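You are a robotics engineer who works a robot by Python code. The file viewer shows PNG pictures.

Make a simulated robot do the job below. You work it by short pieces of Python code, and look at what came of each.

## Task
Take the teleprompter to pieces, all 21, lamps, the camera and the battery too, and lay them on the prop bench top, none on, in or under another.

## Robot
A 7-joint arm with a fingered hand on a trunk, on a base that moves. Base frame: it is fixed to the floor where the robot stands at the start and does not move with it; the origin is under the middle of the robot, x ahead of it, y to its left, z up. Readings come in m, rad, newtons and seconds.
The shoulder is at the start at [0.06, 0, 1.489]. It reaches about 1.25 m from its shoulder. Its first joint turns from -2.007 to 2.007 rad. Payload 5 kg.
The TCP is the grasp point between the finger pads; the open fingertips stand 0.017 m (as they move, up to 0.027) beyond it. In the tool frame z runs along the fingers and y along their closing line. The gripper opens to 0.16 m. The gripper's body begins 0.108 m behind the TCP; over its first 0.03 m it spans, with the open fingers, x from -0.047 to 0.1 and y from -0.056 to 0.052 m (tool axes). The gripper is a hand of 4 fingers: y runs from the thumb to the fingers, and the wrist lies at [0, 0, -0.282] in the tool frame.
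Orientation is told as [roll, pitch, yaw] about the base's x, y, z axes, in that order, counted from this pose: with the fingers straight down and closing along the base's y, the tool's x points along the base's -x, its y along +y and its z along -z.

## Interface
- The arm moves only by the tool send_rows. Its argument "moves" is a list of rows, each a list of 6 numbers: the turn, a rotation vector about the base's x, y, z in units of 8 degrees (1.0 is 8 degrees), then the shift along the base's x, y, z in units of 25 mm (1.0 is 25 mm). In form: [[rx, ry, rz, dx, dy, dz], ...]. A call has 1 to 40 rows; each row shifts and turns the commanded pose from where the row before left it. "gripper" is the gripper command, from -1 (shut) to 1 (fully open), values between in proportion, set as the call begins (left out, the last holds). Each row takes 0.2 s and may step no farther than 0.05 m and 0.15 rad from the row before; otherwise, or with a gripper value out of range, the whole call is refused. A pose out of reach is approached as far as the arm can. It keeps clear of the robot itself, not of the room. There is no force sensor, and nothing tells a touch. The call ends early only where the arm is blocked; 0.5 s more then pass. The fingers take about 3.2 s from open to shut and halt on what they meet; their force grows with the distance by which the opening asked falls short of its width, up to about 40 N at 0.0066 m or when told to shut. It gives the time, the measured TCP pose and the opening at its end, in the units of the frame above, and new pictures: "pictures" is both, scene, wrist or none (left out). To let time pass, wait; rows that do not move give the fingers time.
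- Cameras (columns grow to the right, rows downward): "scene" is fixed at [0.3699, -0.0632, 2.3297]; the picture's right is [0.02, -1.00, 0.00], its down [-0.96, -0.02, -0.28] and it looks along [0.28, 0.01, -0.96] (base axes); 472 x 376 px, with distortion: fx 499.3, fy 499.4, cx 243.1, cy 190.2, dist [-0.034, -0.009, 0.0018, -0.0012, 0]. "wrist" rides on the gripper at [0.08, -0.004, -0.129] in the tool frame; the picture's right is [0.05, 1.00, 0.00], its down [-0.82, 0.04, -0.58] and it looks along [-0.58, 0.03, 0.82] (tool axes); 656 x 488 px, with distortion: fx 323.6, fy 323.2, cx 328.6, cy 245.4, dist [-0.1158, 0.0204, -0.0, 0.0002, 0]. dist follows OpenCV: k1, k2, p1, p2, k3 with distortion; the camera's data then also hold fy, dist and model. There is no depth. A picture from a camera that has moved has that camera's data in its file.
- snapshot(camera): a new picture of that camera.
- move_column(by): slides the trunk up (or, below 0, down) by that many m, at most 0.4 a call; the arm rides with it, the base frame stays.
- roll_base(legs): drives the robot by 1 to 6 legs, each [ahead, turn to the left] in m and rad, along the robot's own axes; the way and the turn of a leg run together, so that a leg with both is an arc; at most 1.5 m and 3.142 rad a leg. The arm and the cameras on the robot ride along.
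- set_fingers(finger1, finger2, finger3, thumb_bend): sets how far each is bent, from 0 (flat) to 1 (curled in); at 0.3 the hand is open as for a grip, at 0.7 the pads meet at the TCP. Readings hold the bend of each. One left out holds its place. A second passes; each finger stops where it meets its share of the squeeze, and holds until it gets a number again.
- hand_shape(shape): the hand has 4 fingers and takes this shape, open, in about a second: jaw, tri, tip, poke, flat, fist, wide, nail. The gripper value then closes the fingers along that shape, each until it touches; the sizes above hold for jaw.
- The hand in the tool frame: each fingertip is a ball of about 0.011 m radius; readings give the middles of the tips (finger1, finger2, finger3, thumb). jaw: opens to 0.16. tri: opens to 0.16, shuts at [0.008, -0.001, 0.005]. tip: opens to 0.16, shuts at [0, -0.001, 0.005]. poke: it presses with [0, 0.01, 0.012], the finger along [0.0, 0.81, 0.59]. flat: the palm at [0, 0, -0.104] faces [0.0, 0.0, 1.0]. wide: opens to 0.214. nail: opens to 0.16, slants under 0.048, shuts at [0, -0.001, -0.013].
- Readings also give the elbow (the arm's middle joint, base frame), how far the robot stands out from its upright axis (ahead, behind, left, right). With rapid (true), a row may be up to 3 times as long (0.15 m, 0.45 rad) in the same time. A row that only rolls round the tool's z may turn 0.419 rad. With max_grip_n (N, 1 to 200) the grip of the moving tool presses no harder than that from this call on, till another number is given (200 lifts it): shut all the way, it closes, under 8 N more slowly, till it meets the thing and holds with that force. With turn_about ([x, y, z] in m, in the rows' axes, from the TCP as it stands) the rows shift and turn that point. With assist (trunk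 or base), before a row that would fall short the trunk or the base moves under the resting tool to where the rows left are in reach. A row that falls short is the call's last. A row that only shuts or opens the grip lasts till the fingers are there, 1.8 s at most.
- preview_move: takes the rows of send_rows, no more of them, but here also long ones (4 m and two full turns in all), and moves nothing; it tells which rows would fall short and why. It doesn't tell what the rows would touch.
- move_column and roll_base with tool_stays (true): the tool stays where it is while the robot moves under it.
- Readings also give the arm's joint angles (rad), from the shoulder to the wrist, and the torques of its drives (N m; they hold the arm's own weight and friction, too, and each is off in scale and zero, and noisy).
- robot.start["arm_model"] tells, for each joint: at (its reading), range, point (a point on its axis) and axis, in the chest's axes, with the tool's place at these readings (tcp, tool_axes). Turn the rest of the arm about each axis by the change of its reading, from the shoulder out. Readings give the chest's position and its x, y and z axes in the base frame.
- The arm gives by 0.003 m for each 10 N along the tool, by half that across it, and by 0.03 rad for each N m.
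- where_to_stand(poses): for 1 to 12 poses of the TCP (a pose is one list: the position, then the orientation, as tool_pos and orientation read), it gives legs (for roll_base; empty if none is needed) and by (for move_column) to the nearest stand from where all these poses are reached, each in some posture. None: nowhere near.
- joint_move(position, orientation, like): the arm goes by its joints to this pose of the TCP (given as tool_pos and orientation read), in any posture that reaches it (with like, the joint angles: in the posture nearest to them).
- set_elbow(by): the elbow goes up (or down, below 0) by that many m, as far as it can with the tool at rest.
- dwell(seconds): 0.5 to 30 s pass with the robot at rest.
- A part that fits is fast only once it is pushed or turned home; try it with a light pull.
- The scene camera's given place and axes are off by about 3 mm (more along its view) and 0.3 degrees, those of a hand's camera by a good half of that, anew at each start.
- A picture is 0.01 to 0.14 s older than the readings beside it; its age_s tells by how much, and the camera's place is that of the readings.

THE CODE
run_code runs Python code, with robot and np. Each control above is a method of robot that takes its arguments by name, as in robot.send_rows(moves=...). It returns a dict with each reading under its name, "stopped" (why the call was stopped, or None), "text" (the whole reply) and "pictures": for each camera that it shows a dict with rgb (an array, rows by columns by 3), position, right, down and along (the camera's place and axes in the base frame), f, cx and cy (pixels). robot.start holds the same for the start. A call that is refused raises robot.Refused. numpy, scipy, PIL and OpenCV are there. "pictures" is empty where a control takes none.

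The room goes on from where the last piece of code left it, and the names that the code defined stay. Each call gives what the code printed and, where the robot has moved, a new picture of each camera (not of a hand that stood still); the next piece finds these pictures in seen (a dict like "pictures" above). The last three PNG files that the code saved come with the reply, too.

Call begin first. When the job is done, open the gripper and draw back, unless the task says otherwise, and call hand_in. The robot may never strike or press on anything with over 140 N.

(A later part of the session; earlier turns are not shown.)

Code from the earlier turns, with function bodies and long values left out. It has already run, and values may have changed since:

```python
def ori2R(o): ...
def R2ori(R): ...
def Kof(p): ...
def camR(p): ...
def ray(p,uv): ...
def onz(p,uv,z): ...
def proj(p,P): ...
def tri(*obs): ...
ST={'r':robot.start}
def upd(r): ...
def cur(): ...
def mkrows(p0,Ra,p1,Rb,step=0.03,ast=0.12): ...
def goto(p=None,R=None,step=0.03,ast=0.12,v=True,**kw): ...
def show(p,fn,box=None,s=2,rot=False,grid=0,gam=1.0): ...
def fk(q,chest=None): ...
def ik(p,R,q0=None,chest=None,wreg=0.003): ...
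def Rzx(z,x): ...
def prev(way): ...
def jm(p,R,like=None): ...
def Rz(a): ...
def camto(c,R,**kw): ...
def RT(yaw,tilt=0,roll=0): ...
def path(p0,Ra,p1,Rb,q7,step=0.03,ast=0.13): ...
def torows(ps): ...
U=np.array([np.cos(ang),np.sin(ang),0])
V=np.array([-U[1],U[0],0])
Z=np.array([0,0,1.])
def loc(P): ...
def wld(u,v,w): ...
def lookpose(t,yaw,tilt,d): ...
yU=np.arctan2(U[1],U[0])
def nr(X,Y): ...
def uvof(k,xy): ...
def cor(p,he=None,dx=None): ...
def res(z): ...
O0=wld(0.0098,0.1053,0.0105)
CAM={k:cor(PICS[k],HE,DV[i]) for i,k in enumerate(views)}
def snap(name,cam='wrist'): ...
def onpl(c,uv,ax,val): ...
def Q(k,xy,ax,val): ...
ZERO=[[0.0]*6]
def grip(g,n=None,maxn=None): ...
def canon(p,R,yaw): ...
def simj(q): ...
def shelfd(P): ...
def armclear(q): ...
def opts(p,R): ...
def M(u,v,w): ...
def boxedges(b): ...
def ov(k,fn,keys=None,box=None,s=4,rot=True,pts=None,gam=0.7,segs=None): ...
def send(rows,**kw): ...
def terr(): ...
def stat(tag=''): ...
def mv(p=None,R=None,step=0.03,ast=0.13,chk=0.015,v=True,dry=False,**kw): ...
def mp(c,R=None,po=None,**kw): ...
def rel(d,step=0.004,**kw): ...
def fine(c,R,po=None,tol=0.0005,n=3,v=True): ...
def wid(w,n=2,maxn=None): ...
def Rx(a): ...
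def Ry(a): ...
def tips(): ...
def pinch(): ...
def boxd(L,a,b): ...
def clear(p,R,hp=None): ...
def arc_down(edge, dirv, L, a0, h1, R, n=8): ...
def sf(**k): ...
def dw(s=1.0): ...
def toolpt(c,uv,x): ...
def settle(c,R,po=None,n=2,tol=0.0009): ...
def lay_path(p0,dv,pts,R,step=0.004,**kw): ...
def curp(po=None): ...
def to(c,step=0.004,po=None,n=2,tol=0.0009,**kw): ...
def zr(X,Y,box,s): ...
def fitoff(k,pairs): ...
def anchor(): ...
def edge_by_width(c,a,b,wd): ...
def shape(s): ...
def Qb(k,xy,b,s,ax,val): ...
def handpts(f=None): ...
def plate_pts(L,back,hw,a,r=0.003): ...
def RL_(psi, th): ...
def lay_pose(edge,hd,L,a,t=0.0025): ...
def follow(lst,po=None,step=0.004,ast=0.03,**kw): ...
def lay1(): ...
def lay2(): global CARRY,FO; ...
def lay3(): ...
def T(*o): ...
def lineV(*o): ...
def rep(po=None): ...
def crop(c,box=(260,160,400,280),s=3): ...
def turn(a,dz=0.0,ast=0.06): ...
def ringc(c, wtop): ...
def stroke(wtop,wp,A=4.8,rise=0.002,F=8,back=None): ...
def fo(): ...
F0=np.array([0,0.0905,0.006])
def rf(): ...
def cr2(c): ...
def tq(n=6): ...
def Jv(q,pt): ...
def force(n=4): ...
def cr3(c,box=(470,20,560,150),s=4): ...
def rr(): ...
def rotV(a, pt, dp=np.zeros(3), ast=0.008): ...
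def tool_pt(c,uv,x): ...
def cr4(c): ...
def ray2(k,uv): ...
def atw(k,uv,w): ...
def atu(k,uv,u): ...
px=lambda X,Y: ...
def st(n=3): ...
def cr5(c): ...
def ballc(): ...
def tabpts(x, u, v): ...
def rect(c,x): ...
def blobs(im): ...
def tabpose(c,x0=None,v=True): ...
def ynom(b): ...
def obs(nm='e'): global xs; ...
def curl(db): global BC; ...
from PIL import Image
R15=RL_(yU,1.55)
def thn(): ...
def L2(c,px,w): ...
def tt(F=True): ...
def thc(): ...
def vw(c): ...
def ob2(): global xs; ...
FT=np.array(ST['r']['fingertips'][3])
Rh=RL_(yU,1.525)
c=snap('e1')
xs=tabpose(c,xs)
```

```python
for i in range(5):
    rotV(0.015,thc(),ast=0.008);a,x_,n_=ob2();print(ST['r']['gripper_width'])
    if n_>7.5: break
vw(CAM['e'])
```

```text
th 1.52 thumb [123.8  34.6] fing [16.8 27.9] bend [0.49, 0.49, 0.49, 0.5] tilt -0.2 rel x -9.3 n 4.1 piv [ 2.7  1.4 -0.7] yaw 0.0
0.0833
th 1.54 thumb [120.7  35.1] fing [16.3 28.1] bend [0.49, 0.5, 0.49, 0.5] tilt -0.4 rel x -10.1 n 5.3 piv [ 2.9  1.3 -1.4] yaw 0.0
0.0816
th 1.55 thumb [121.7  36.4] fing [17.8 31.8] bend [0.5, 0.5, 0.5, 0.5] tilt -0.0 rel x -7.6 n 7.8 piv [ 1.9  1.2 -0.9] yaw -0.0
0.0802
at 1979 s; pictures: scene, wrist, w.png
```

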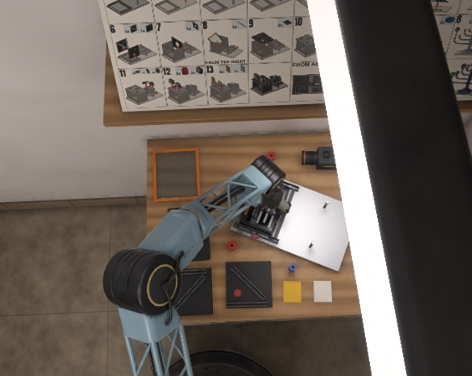

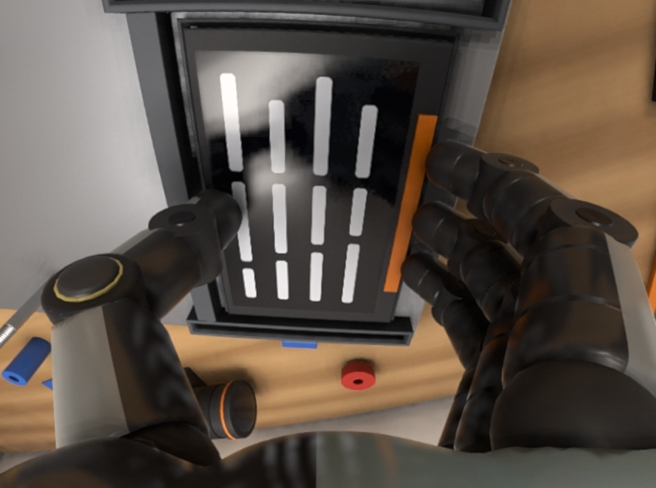

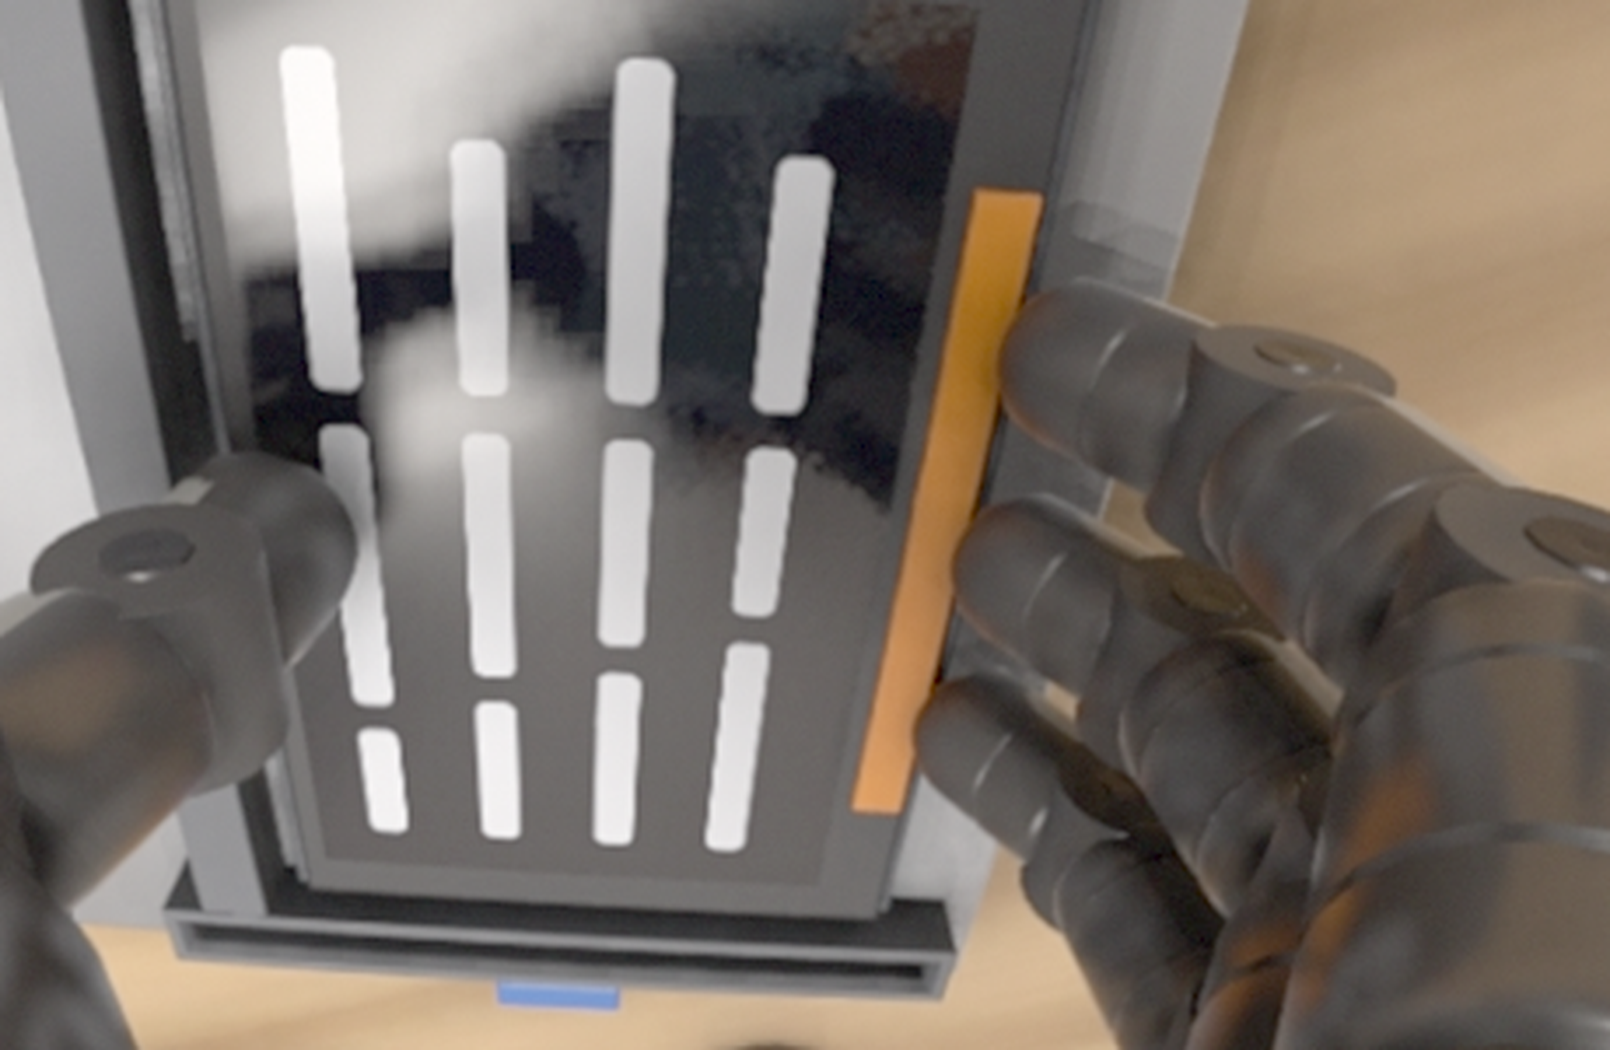

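```python
wid(0.092,3);dw(0.7);rel(Z*0.010,step=0.003,v=False);rel(Z*0.015,step=0.006,v=False);anchor()
upd(robot.send_rows(moves=ZERO,max_grip_n=25))
BC=0.45;sf(finger1=BC,finger2=BC,finger3=BC,thumb_bend=0.545);dw(2.0)
F45=fo();FT=np.array(ST['r']['fingertips'][3]);print(F45,FT,ST['r']['bend'])
Rh=RL_(yU,1.44)
mp(M(9,0,40),Rh,po=F45,chk=None,step=0.008,ast=0.04,v=False);dw(0.5);tt(False)
mp(M(9,0,32),Rh,po=F45,chk=None,step=0.003,v=False);T0=tq(4)[0];tt(False)
for w in (26,23.5,21.5):
    mp(M(9,0,w),Rh,po=F45,chk=None,step=0.002,v=False);tt(False);f=force(3);print(f)
    if f[2]<-6: break
ob2();vw(CAM['e'])
```

```text
sf {'finger1': 0.45, 'finger2': 0.45, 'finger3': 0.45, 'thumb_bend': 0.545} w 0.0951 [0.45, 0.45, 0.45, 0.53] [[0.0311, 0.0601, 0.0059], [-0.0002, 0.0595, 0.0056], [-0.0303, 0.0602, 0.0054], [0.0001, -0.0463, 0.0035]]
[0.0002 0.0599 0.0056] [ 0.0007 -0.0454  0.0042] [0.45, 0.45, 0.45, 0.53]
thumb [113.5  55.2] fing [ 9.3 39.9] bend [0.45, 0.45, 0.45, 0.53] ftip [59.9  5.6] ttip [-45.4   4.2] F 
thumb [112.8  46.6] fing [ 8.6 31.3] bend [0.45, 0.45, 0.45, 0.53] ftip [59.9  5.6] ttip [-45.4   4.2] F 
thumb [113.2  42.3] fing [ 8.9 28. ] bend [0.45, 0.45, 0.45, 0.53] ftip [59.9  5.6] ttip [-45.4   4.2] F 
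[-2.4 -0.2 -4.7]
thumb [111.8  40.1] fing [ 7.4 26.6] bend [0.46, 0.45, 0.45, 0.53] ftip [59.8  5.9] ttip [-45.4   4.2] F 
[  0.   -1.1 -10.2]
th 1.46 thumb [110.8  40.8] fing [ 7.2 26.8] bend [0.46, 0.45, 0.46, 0.53] tilt -0.8 rel x -19.0 n 3.2 piv [ 2.7 -0.4  0.3] yaw 0.1
at 1997 s; pictures: scene, wrist, w.png
```

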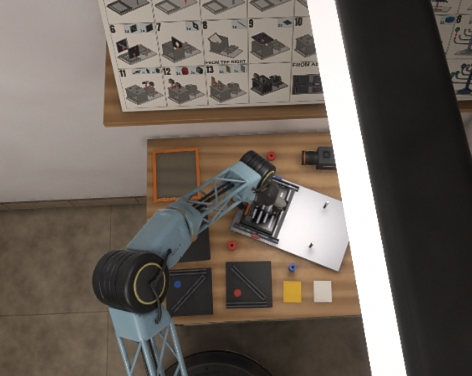

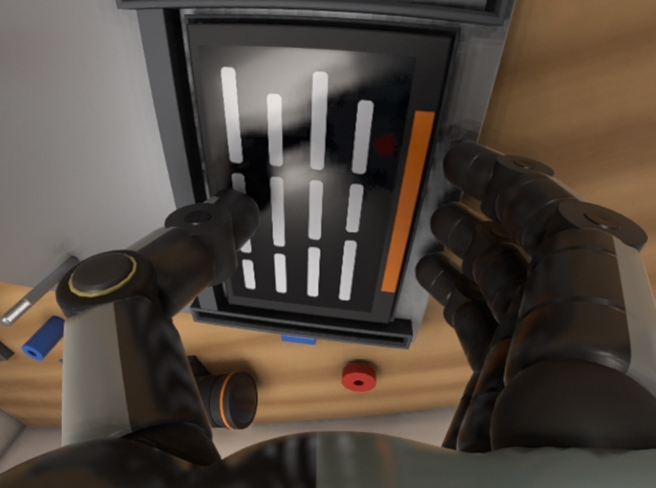

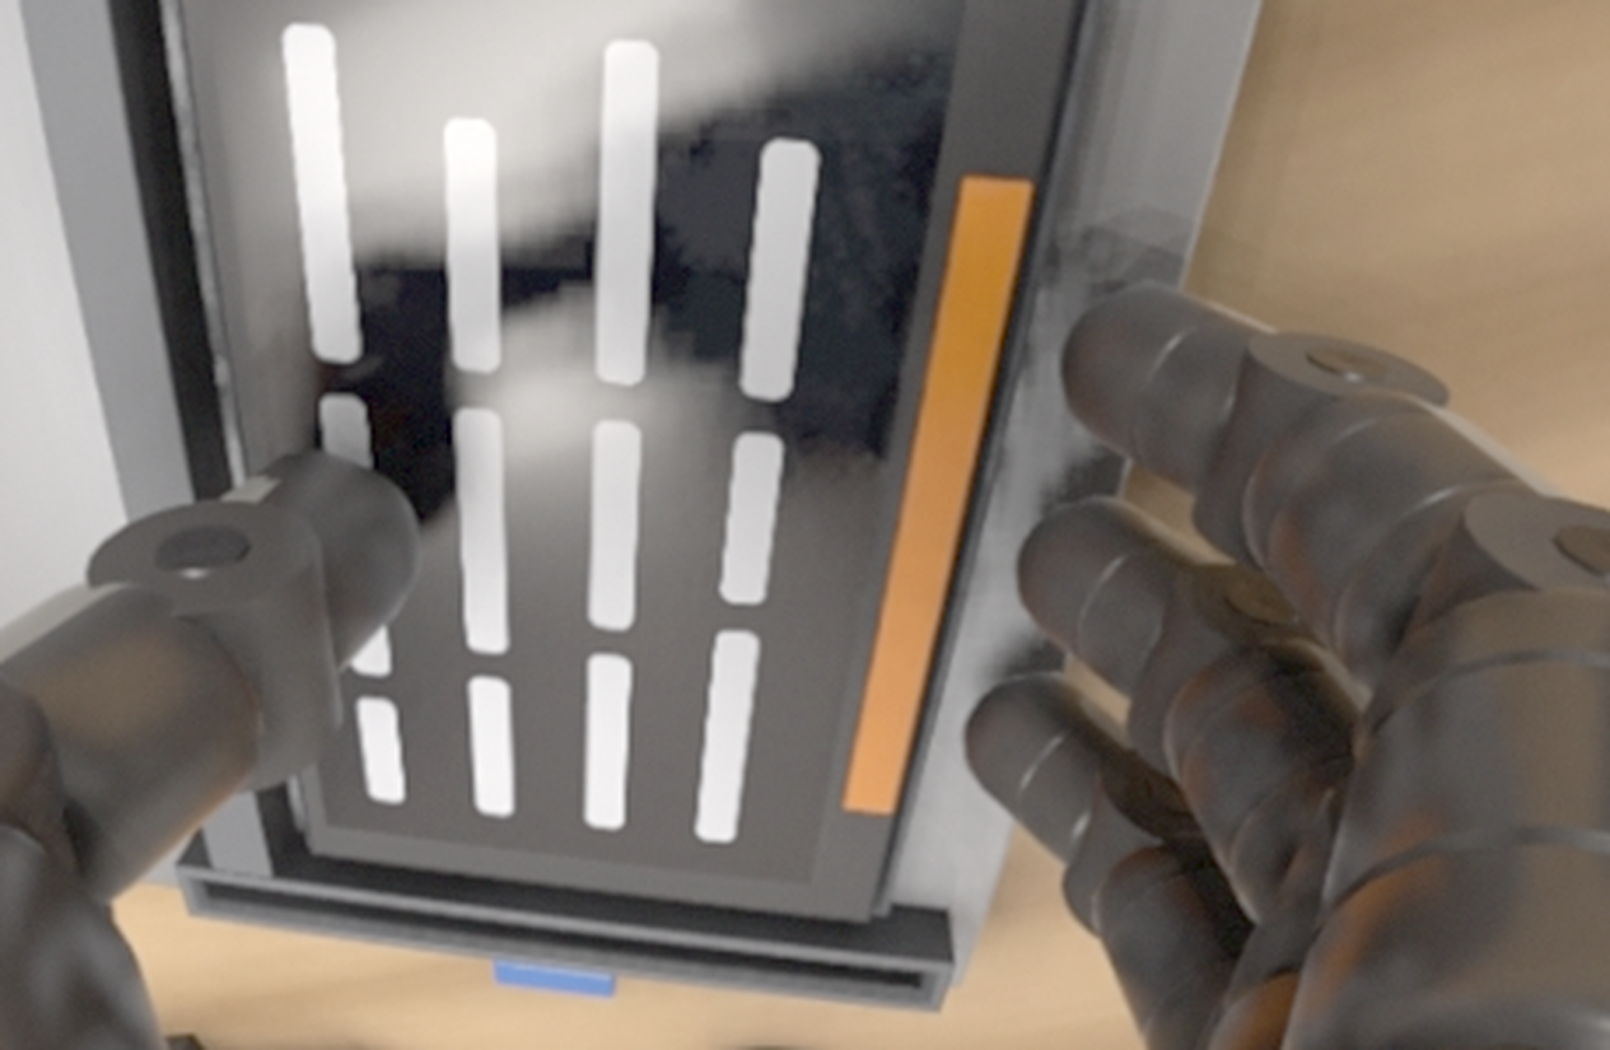

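```python
rotV(-0.02,ballc(),ast=0.01);tt(False)
for i in range(4):
    rel(U*0.005,step=0.002,v=False);tt()
ob2();vw(CAM['e'])
```

```text
thumb [111.4  43.8] fing [ 7.7 27.2] bend [0.45, 0.45, 0.46, 0.53] ftip [59.6  6.7] ttip [-45.4   4.2] F 
thumb [116.3  43.8] fing [11.2 26.9] bend [0.43, 0.45, 0.46, 0.53] ftip [61.   6.9] ttip [-45.4   4.2] F [  2.5  -0.2 -11.2]
thumb [121.2  42.1] fing [15.4 26.7] bend [0.45, 0.44, 0.45, 0.53] ftip [61.4  5.4] ttip [-45.4   4.2] F [ 5.3  1.  -8.3]
thumb [122.8  43. ] fing [16.  27.4] bend [0.44, 0.44, 0.44, 0.53] ftip [62.5  5.8] ttip [-45.4   4.2] F [ 9.7  0.2 -8.9]
thumb [125.8  42.5] fing [18.9 27.2] bend [0.44, 0.44, 0.44, 0.53] ftip [62.6  6.3] ttip [-45.4   4.2] F [15.7  1.2 -8.8]
th 1.45 thumb [124.   43.8] fing [18.2 28.5] bend [0.44, 0.44, 0.45, 0.53] tilt -0.7 rel x -8.5 n 3.3 piv [3.2 1.  1.5] yaw 0.0
at 2007 s; pictures: scene, wrist, w.png
```

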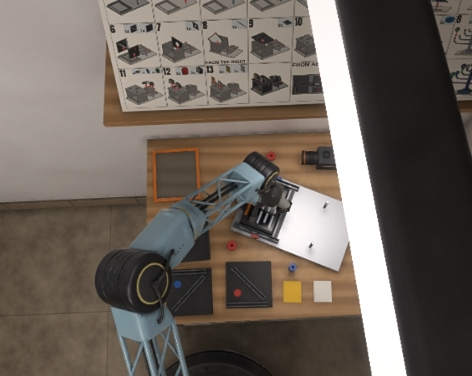

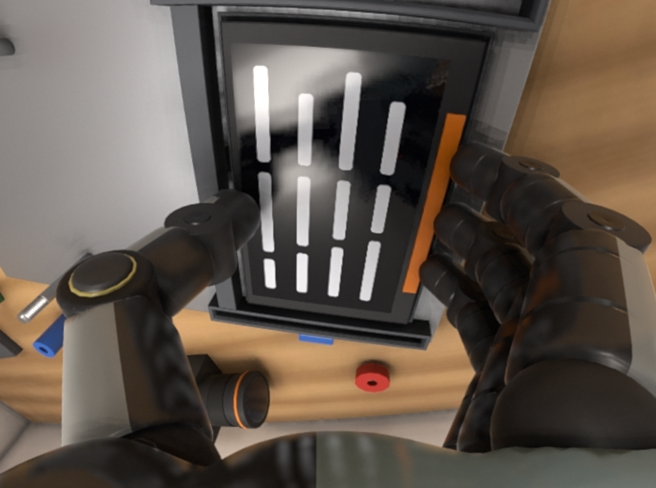

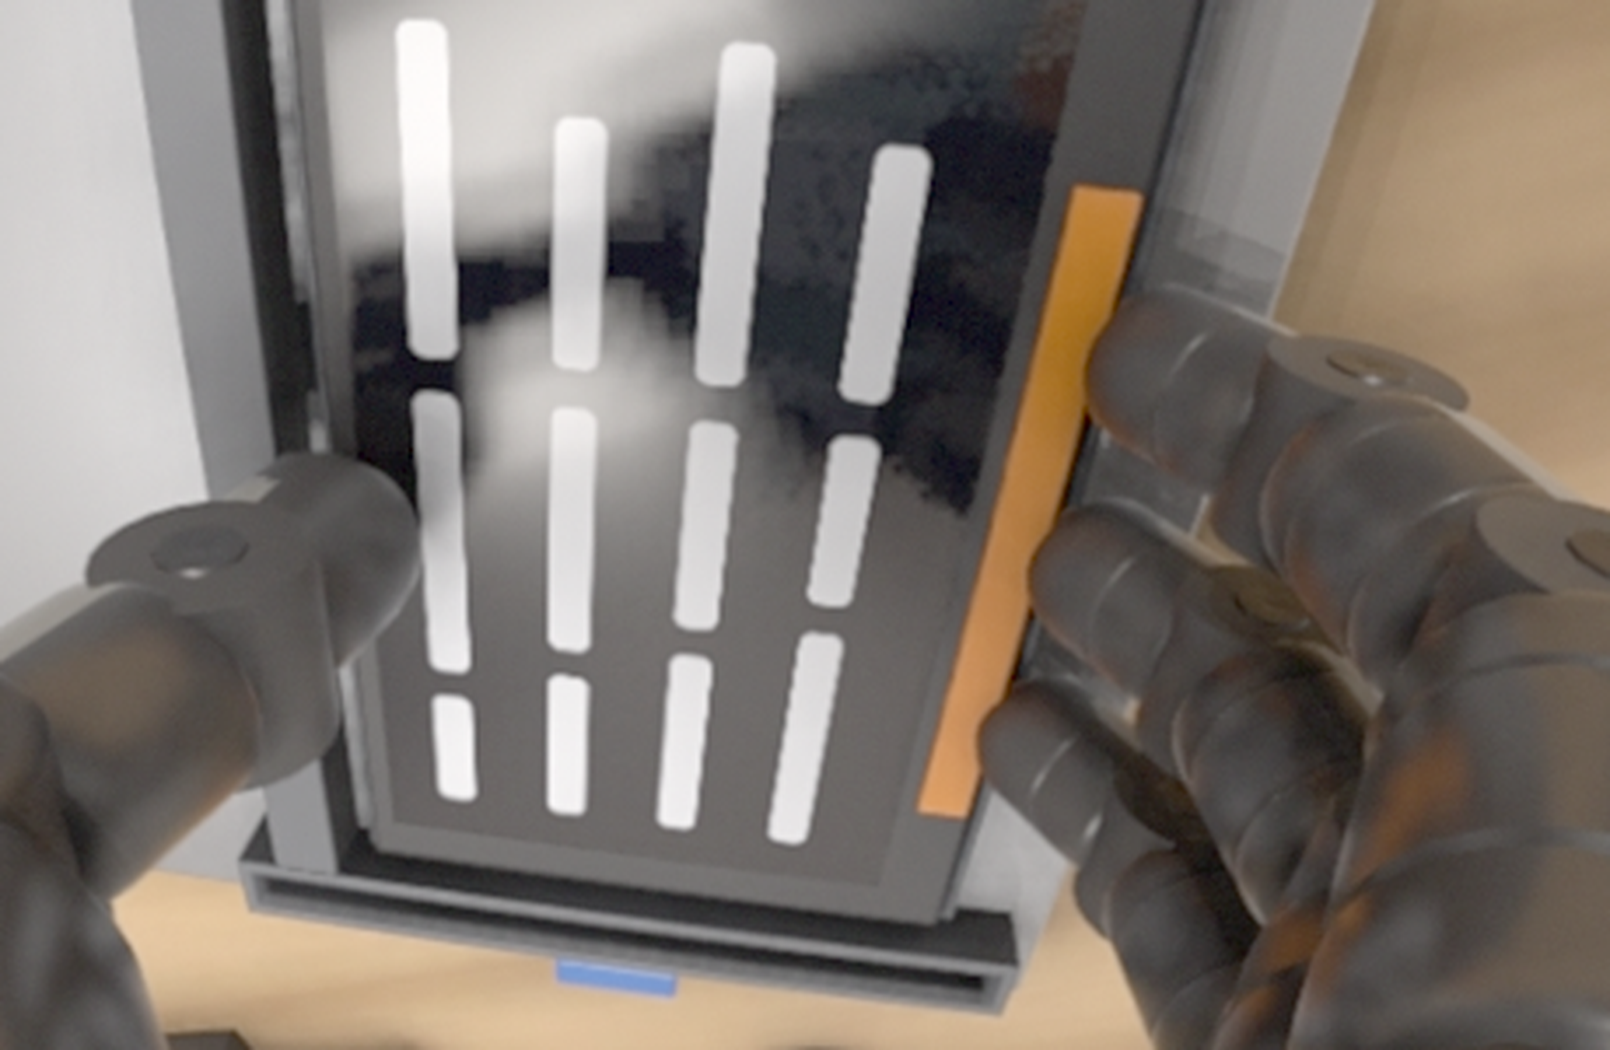

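```python
for i in range(8):
    rel(Z*0.0012+U*0.001,step=0.002,v=False);a,x_,n_=ob2();print('  F',force(2),np.round(fo()[1:]*1000,1))
    if n_>7.5: break
vw(CAM['e'])
```

```text
th 1.45 thumb [124.3  44.1] fing [18.5 28.8] bend [0.44, 0.44, 0.45, 0.53] tilt -0.7 rel x -8.3 n 3.6 piv [3.4 0.8 1.5] yaw 0.1
  F [21.4  0.6 -6.6] [61.4  6.7]
th 1.45 thumb [124.4  44.5] fing [18.7 29. ] bend [0.44, 0.44, 0.45, 0.53] tilt -0.4 rel x -8.0 n 3.6 piv [3.2 1.1 1.2] yaw 0.1
  F [23.3  0.4 -4.1] [61.4  6.7]
th 1.45 thumb [124.9  45.3] fing [19.2 29.7] bend [0.44, 0.44, 0.45, 0.53] tilt -0.5 rel x -7.4 n 5.9 piv [ 3.2  1.7 -0.2] yaw 0.2
  F [24.   0.6 -2.1] [61.4  6.7]
th 1.44 thumb [128.6  45.4] fing [22.9 29.5] bend [0.44, 0.44, 0.45, 0.53] tilt -0.7 rel x -4.8 n 5.9 piv [ 4.3  1.6 -0.1] yaw 0.2
  F [22.6  0.1 -1.8] [61.4  6.7]
th 1.44 thumb [128.9  45.9] fing [23.3 29.9] bend [0.44, 0.44, 0.45, 0.53] tilt -1.5 rel x -4.2 n 6.5 piv [4.1 1.8 1.2] yaw 0.1
  F [18.6  1.7 -8.7] [61.3  6.5]
th 1.45 thumb [132.7  50.8] fing [29.3 36. ] bend [0.45, 0.46, 0.46, 0.53] tilt 0.1 rel x -0.5 n 11.5 piv [ 6.2  0.7 -0.8] yaw 0.1
  F [  5.9   0.  -12.7] [62.2  6.8]
at 2016 s; pictures: scene, wrist, w.png
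```

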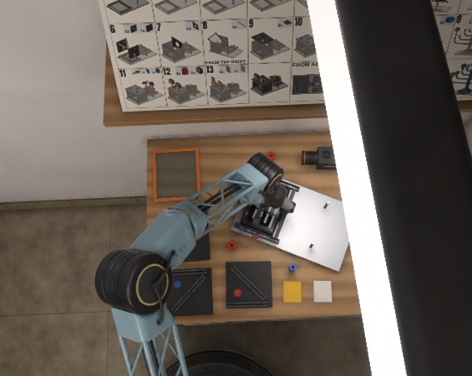

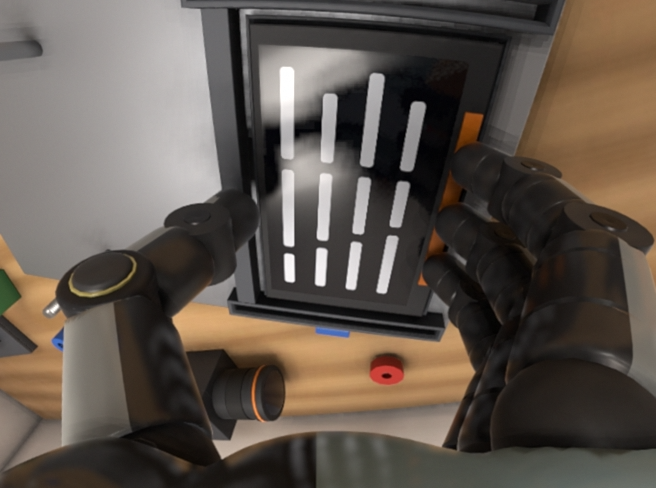

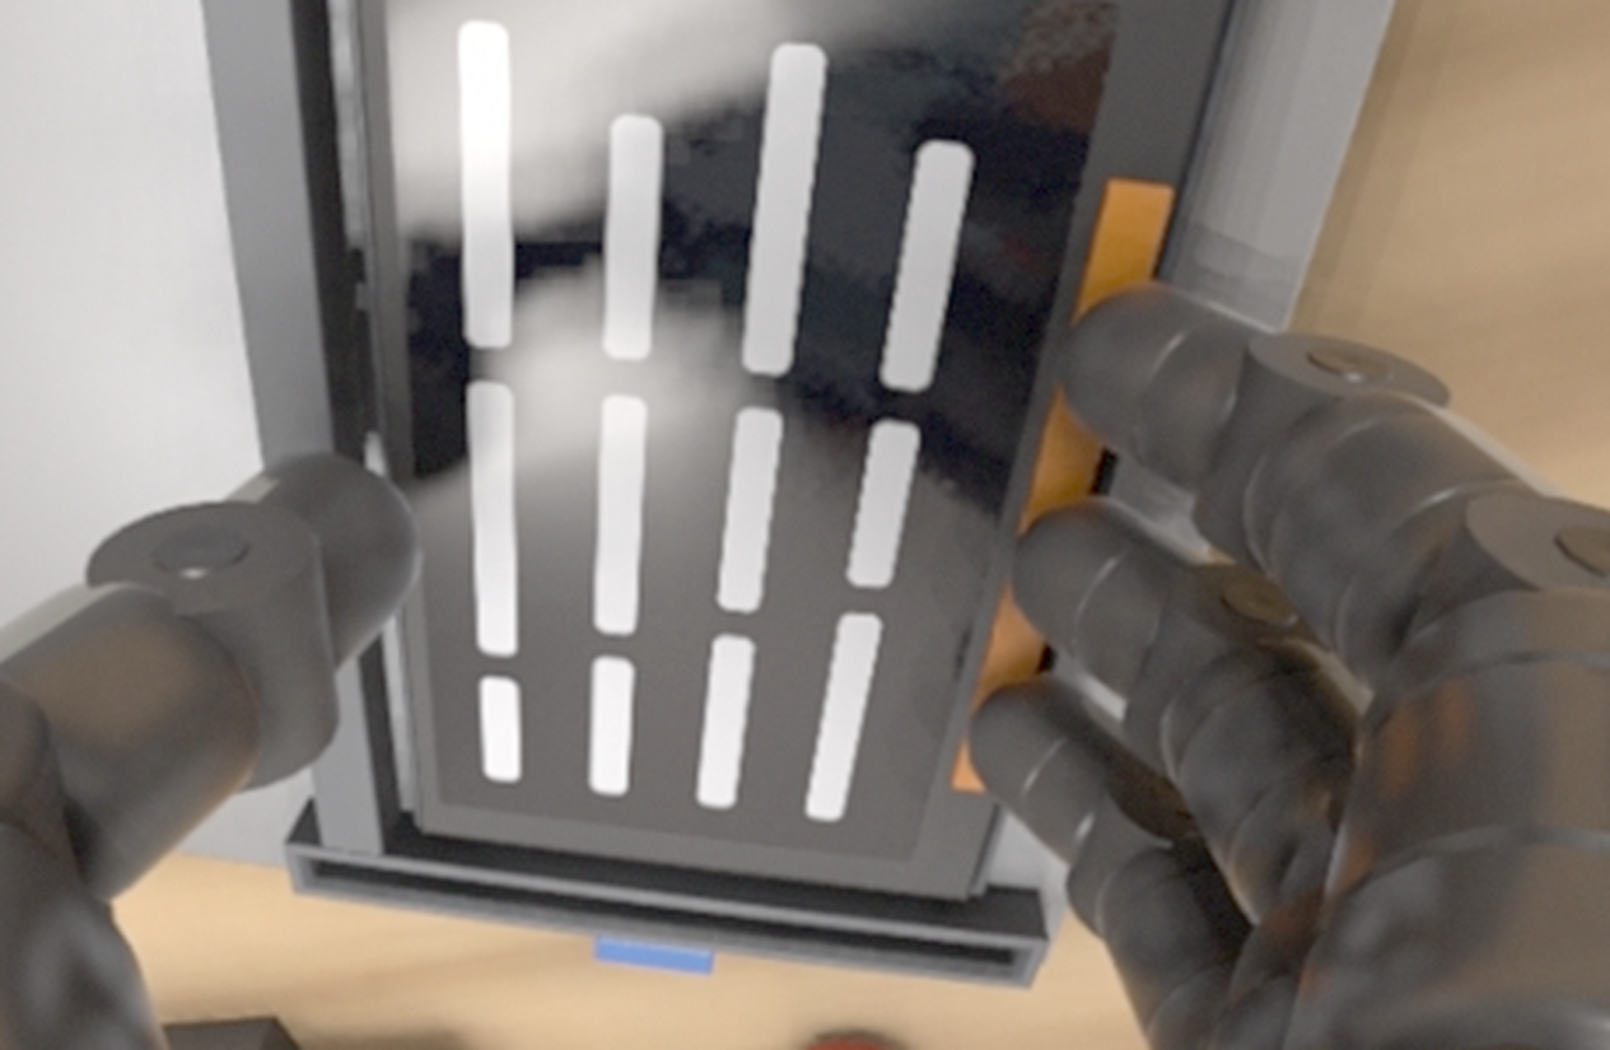

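```python
rel(-U*0.008+Z*0.004,step=0.003,v=False);rel(Z*0.014,step=0.005,v=False);anchor()
upd(robot.send_rows(moves=ZERO,max_grip_n=40))
BC=0.3;sf(finger1=BC,finger2=BC,finger3=BC,thumb_bend=0.03);dw(2.5)
mp(M(52,0,52),R15,po=F0,chk=None,step=0.01,ast=0.04,v=False);dw(0.5);tt(False)
mp(M(52,0,39),R15,po=F0,chk=None,step=0.004,v=False);T0=tq(3)[0]
mp(M(52,0,22),R15,po=F0,chk=None,step=0.002,v=False);rr()
for i in range(3):
    rel(-U*0.007,step=0.002,v=False);rr()
rel(Z*0.006+U*0.002,step=0.002,v=False);rel(Z*0.014+U*0.002,step=0.003,v=False);anchor()
mp(M(12,0,50),R15,po=F0,chk=None,step=0.01,v=False);dw(0.5)
xs=tabpose(snap('e0'),xs)
a=np.clip((CAM['e0']['rgb'][0:340,200:580]/255.)**0.55*255,0,255).astype(np.uint8)
Image.fromarray(a).resize((1520,1360),Image.LANCZOS).save('w.png')
```

```text
sf {'finger1': 0.3, 'finger2': 0.3, 'finger3': 0.3, 'thumb_bend': 0.03} w 0.1616 [0.33, 0.33, 0.31, 0.35] [[0.0306, 0.0848, 0.0082], [0.0008, 0.0838, 0.0075], [-0.0306, 0.0888, 0.0063], [0.0004, -0.0886, 0.0024]]
thumb [256.6  72.5] fing [55.  53.1] bend [0.3, 0.3, 0.3, 0.0] ftip [90.6  5.7] ttip [-111.5   -8.3] F 
tips [53.3 34.3] bend [0.3, 0.3, 0.3] lag [1.6 0.4 8.1] F on tablet [-2.2 -0.9 -9.8]
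tips [46.4 33.3] bend [0.29, 0.31, 0.28] lag [3.  1.6 7.2] F on tablet [ -2.1  -0.8 -14.4]
tips [43.1 34.4] bend [0.3, 0.3, 0.29] lag [6.1 2.6 8.1] F on tablet [-12.3   0.3  -9.3]
tips [41.  35.9] bend [0.32, 0.32, 0.28] lag [ 8.4  0.9 10.6] F on tablet [-19.5  -0.8 -22.6]
tablet n 11 rms 1.80 d [ 3.7  0.5 -1.5] tilt/roll/yaw deg [-0.1  0.2  0. ] edge [27.2  0.5 23.4]
at 2046 s; pictures: scene, wrist, w.png
```

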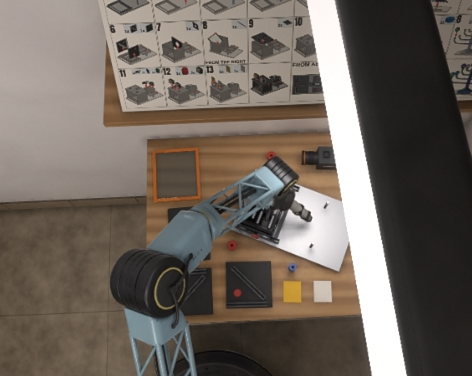

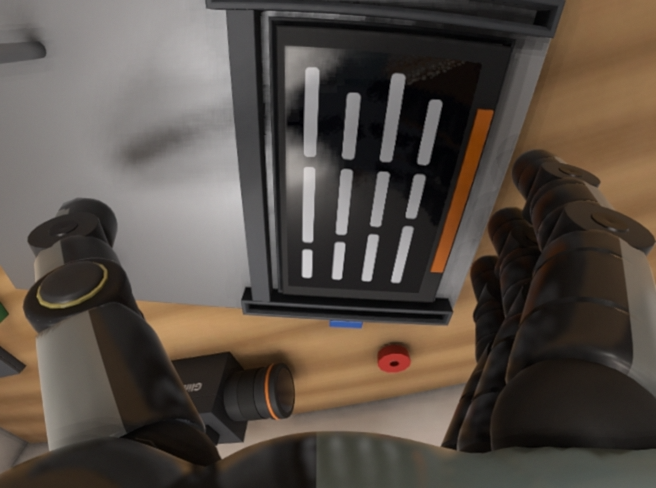

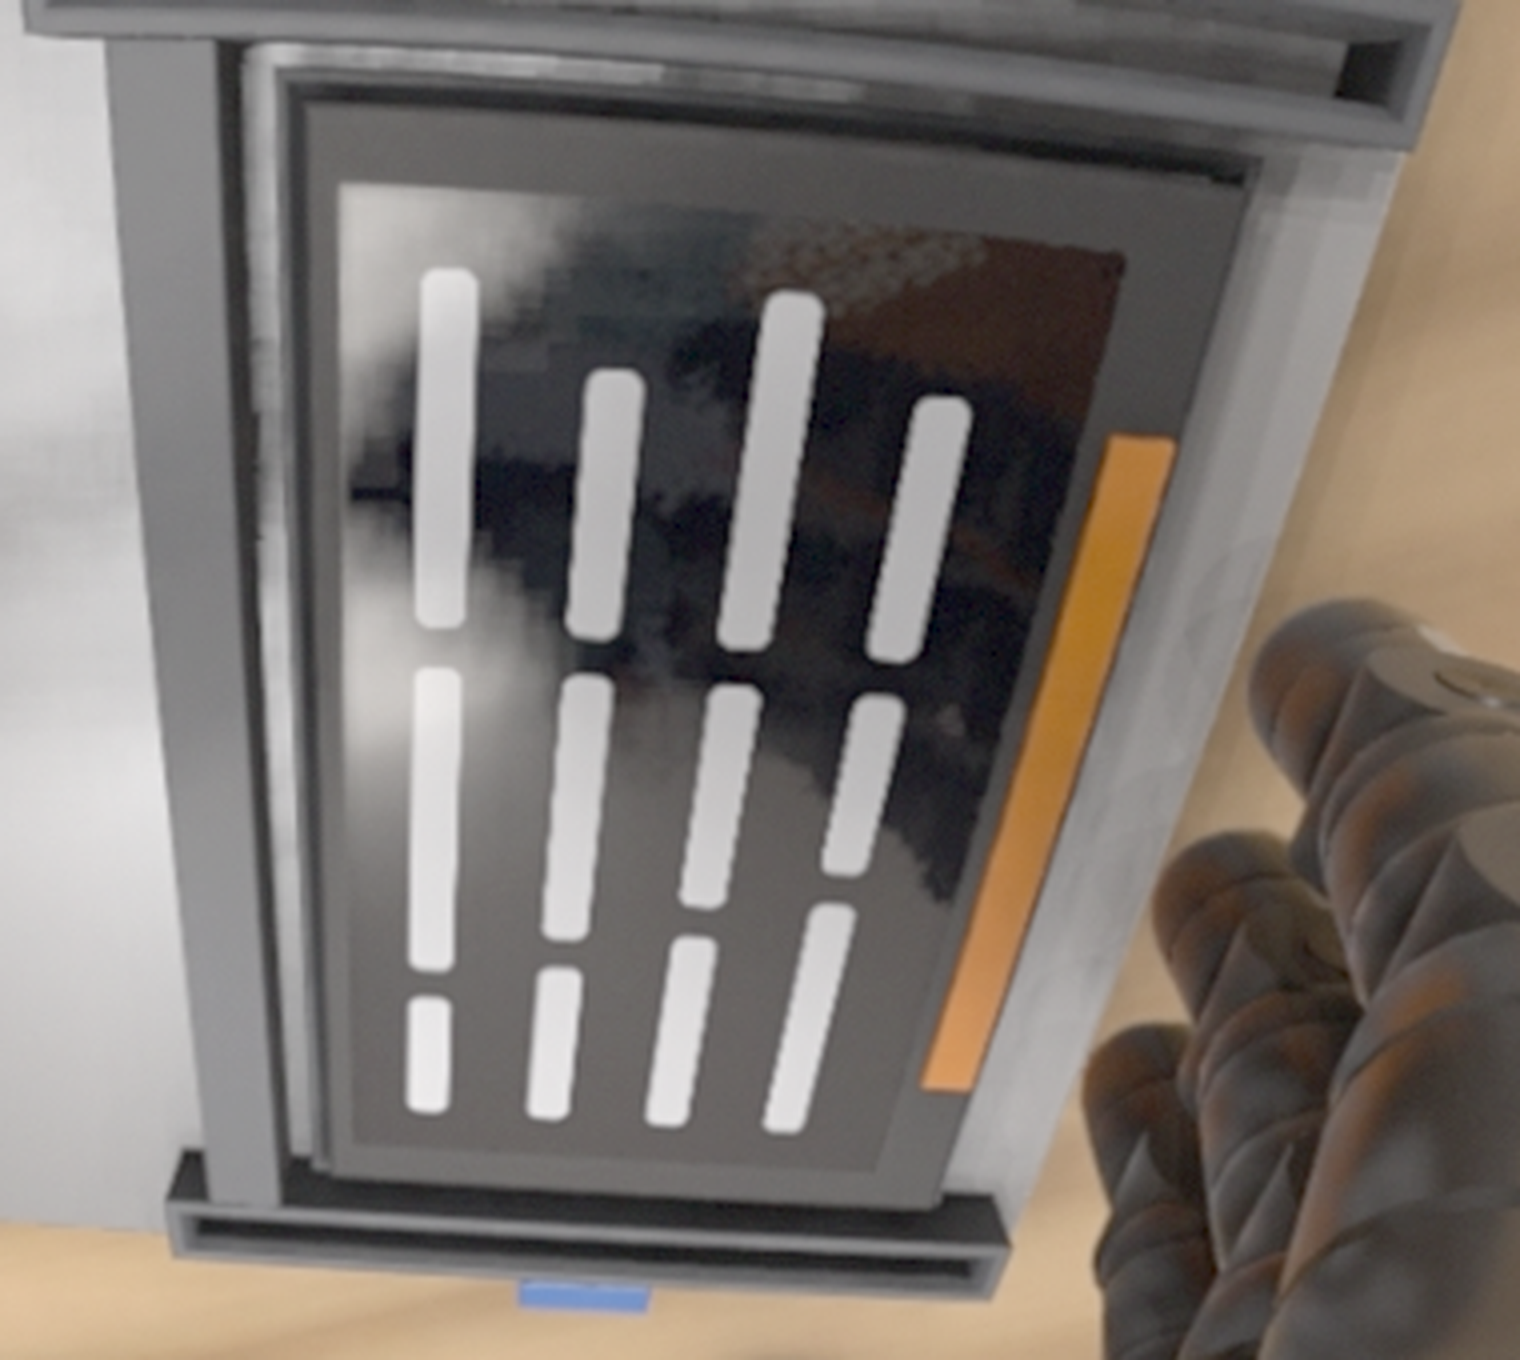

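```python
import cv2
def prof(c,w,u0=105,u1=155,v0=-62,v1=-50):
    us=np.arange(u0,u1,0.1);vs=np.linspace(v0,v1,13);UU,VV=np.meshgrid(us,vs)
    P=O0+(UU.reshape(-1,1)*U+VV.reshape(-1,1)*V+w*Z)/1000
    q=proj(c,P).astype(np.float32);g=c['rgb'].astype(np.float32).mean(2)
    return us,cv2.remap(g,q[:,0].reshape(UU.shape),q[:,1].reshape(UU.shape),cv2.INTER_CUBIC).mean(0)
ims=[]
for nm in ['e2','e1','e','e0']:
    c=CAM[nm];us,p25=prof(c,25);_,p28=prof(c,28)
    g=np.gradient(p25);k=(us<122);a=us[k][g[k].argmax()];b=us[k][g[k].argmin()]
    g2=np.gradient(p28);k=(us>133)&(us<144);s0=us[k][g2[k].argmax()];k=us>144;s1=us[k][np.abs(g2[k]).argmax()]
    print(nm,'bar',round(a,1),round(b,1),'sill',round(s0,1),round(s1,1),'cam',np.round(loc(c['position'])*1000))
    UU,VV=np.meshgrid(np.arange(0,160,0.125),np.arange(-95,-50,0.125))
    P=O0+(UU.reshape(-1,1)*U+VV.reshape(-1,1)*V+25*Z)/1000;q=proj(c,P).astype(np.float32)
    ims.append(cv2.remap(c['rgb'],q[:,0].reshape(UU.shape),q[:,1].reshape(UU.shape),cv2.INTER_CUBIC))
Image.fromarray(np.clip((np.vstack(ims)/255.)**0.55*255,0,255).astype(np.uint8)).save('w.png')
```

```text
e2 bar 108.1 114.4 sill 136.2 147.9 cam [102. -82. 204.]
e1 bar 109.2 115.5 sill 136.3 148.1 cam [ 62. -81. 164.]
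e bar 112.1 118.5 sill 139.3 151.1 cam [ 76. -79. 176.]
e0 bar 109.8 116.1 sill 137.8 149.7 cam [103. -79. 185.]
at 2046 s; pictures: w.png
```

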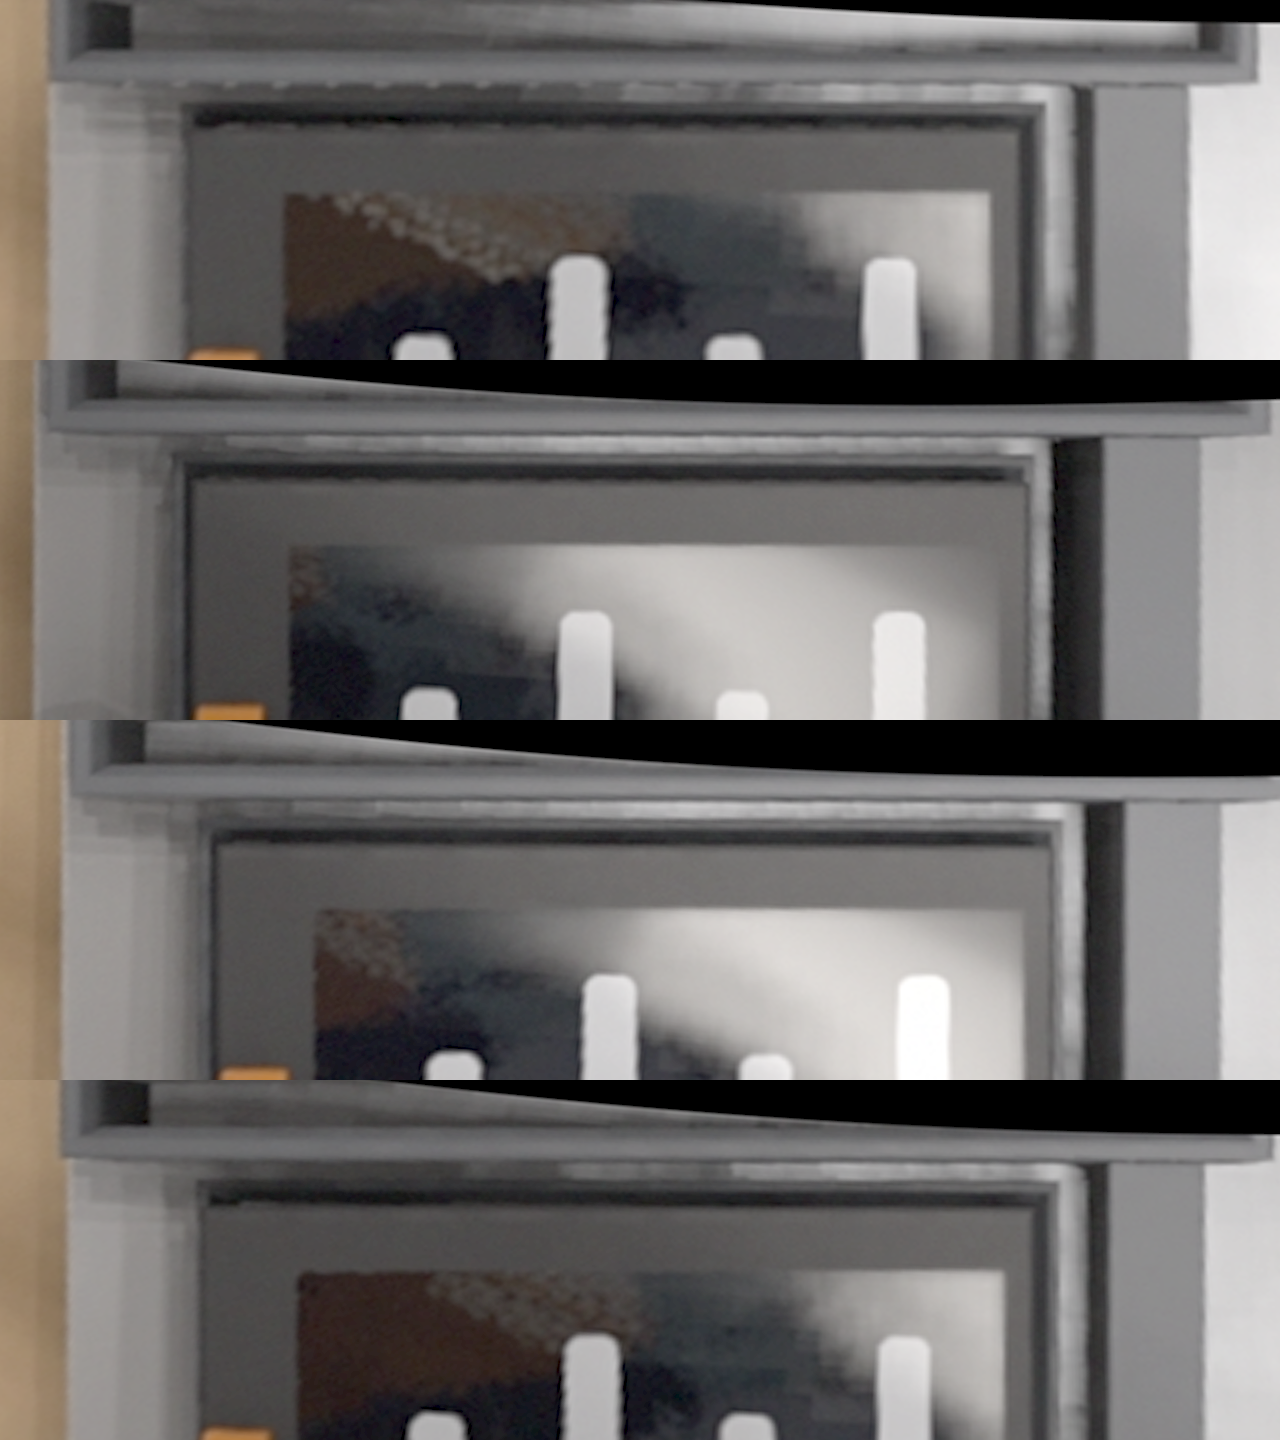

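```python
upd(robot.send_rows(moves=ZERO,max_grip_n=25))
sf(finger1=0.3,finger2=0.3,finger3=0.3);dw(0.5)
R16=RL_(yU,1.57)
mp(M(11,0,31),R16,po=F0,chk=None,step=0.006,ast=0.02,v=False);dw(0.5);tt(False)
T0=tq(5)[0]
mp(M(11,0,21),R16,po=F0,chk=None,step=0.002,v=False);tt()
for i in range(4):
    rel(U*0.005,step=0.002,v=False);tt()
ob2();vw(CAM['e'])
```

```text
sf {'finger1': 0.3, 'finger2': 0.3, 'finger3': 0.3} w 0.1896 [0.3, 0.3, 0.3, 0.01] [[0.0297, 0.09, 0.006], [0.0003, 0.0914, 0.0067], [-0.0299, 0.0911, 0.0061], [-0.0001, -0.1114, -0.0083]]
thumb [212.4  45.6] fing [10.3 30.2] bend [0.3, 0.3, 0.3, 0.01] ftip [90.8  6.3] ttip [-111.4   -8.3] F 
thumb [212.   36.3] fing [ 9.2 23.5] bend [0.29, 0.3, 0.3, 0.01] ftip [91.2  6.3] ttip [-111.4   -8.3] F [-1.   0.7 -6.5]
thumb [216.8  36.8] fing [14.2 23.7] bend [0.3, 0.3, 0.29, 0.0] ftip [91.1  6.8] ttip [-111.4   -8.3] F [ 2.6  0.3 -3.9]
thumb [219.   36.5] fing [15.  24.5] bend [0.28, 0.29, 0.28, 0.01] ftip [92.1  6.3] ttip [-111.8   -7.6] F [ 6.4  0.8 -4.1]
thumb [221.1  35.8] fing [16.1 25.3] bend [0.28, 0.28, 0.29, 0.01] ftip [93.1  4.9] ttip [-111.8   -7.6] F [12.8  1.6 -6.8]
thumb [224.6  35.2] fing [19.6 27.4] bend [0.28, 0.28, 0.28, 0.01] ftip [92.9  6.1] ttip [-111.8   -7.6] F [ 15.3   3.2 -12. ]
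th 1.60 thumb [224.3  35.3] fing [19.8 27.1] bend [0.29, 0.29, 0.28, 0.01] tilt 0.1 rel x -9.5 n 1.9 piv [ 5.8 -0.5 -0. ] yaw -0.1
at 2065 s; pictures: scene, wrist, w.png
```

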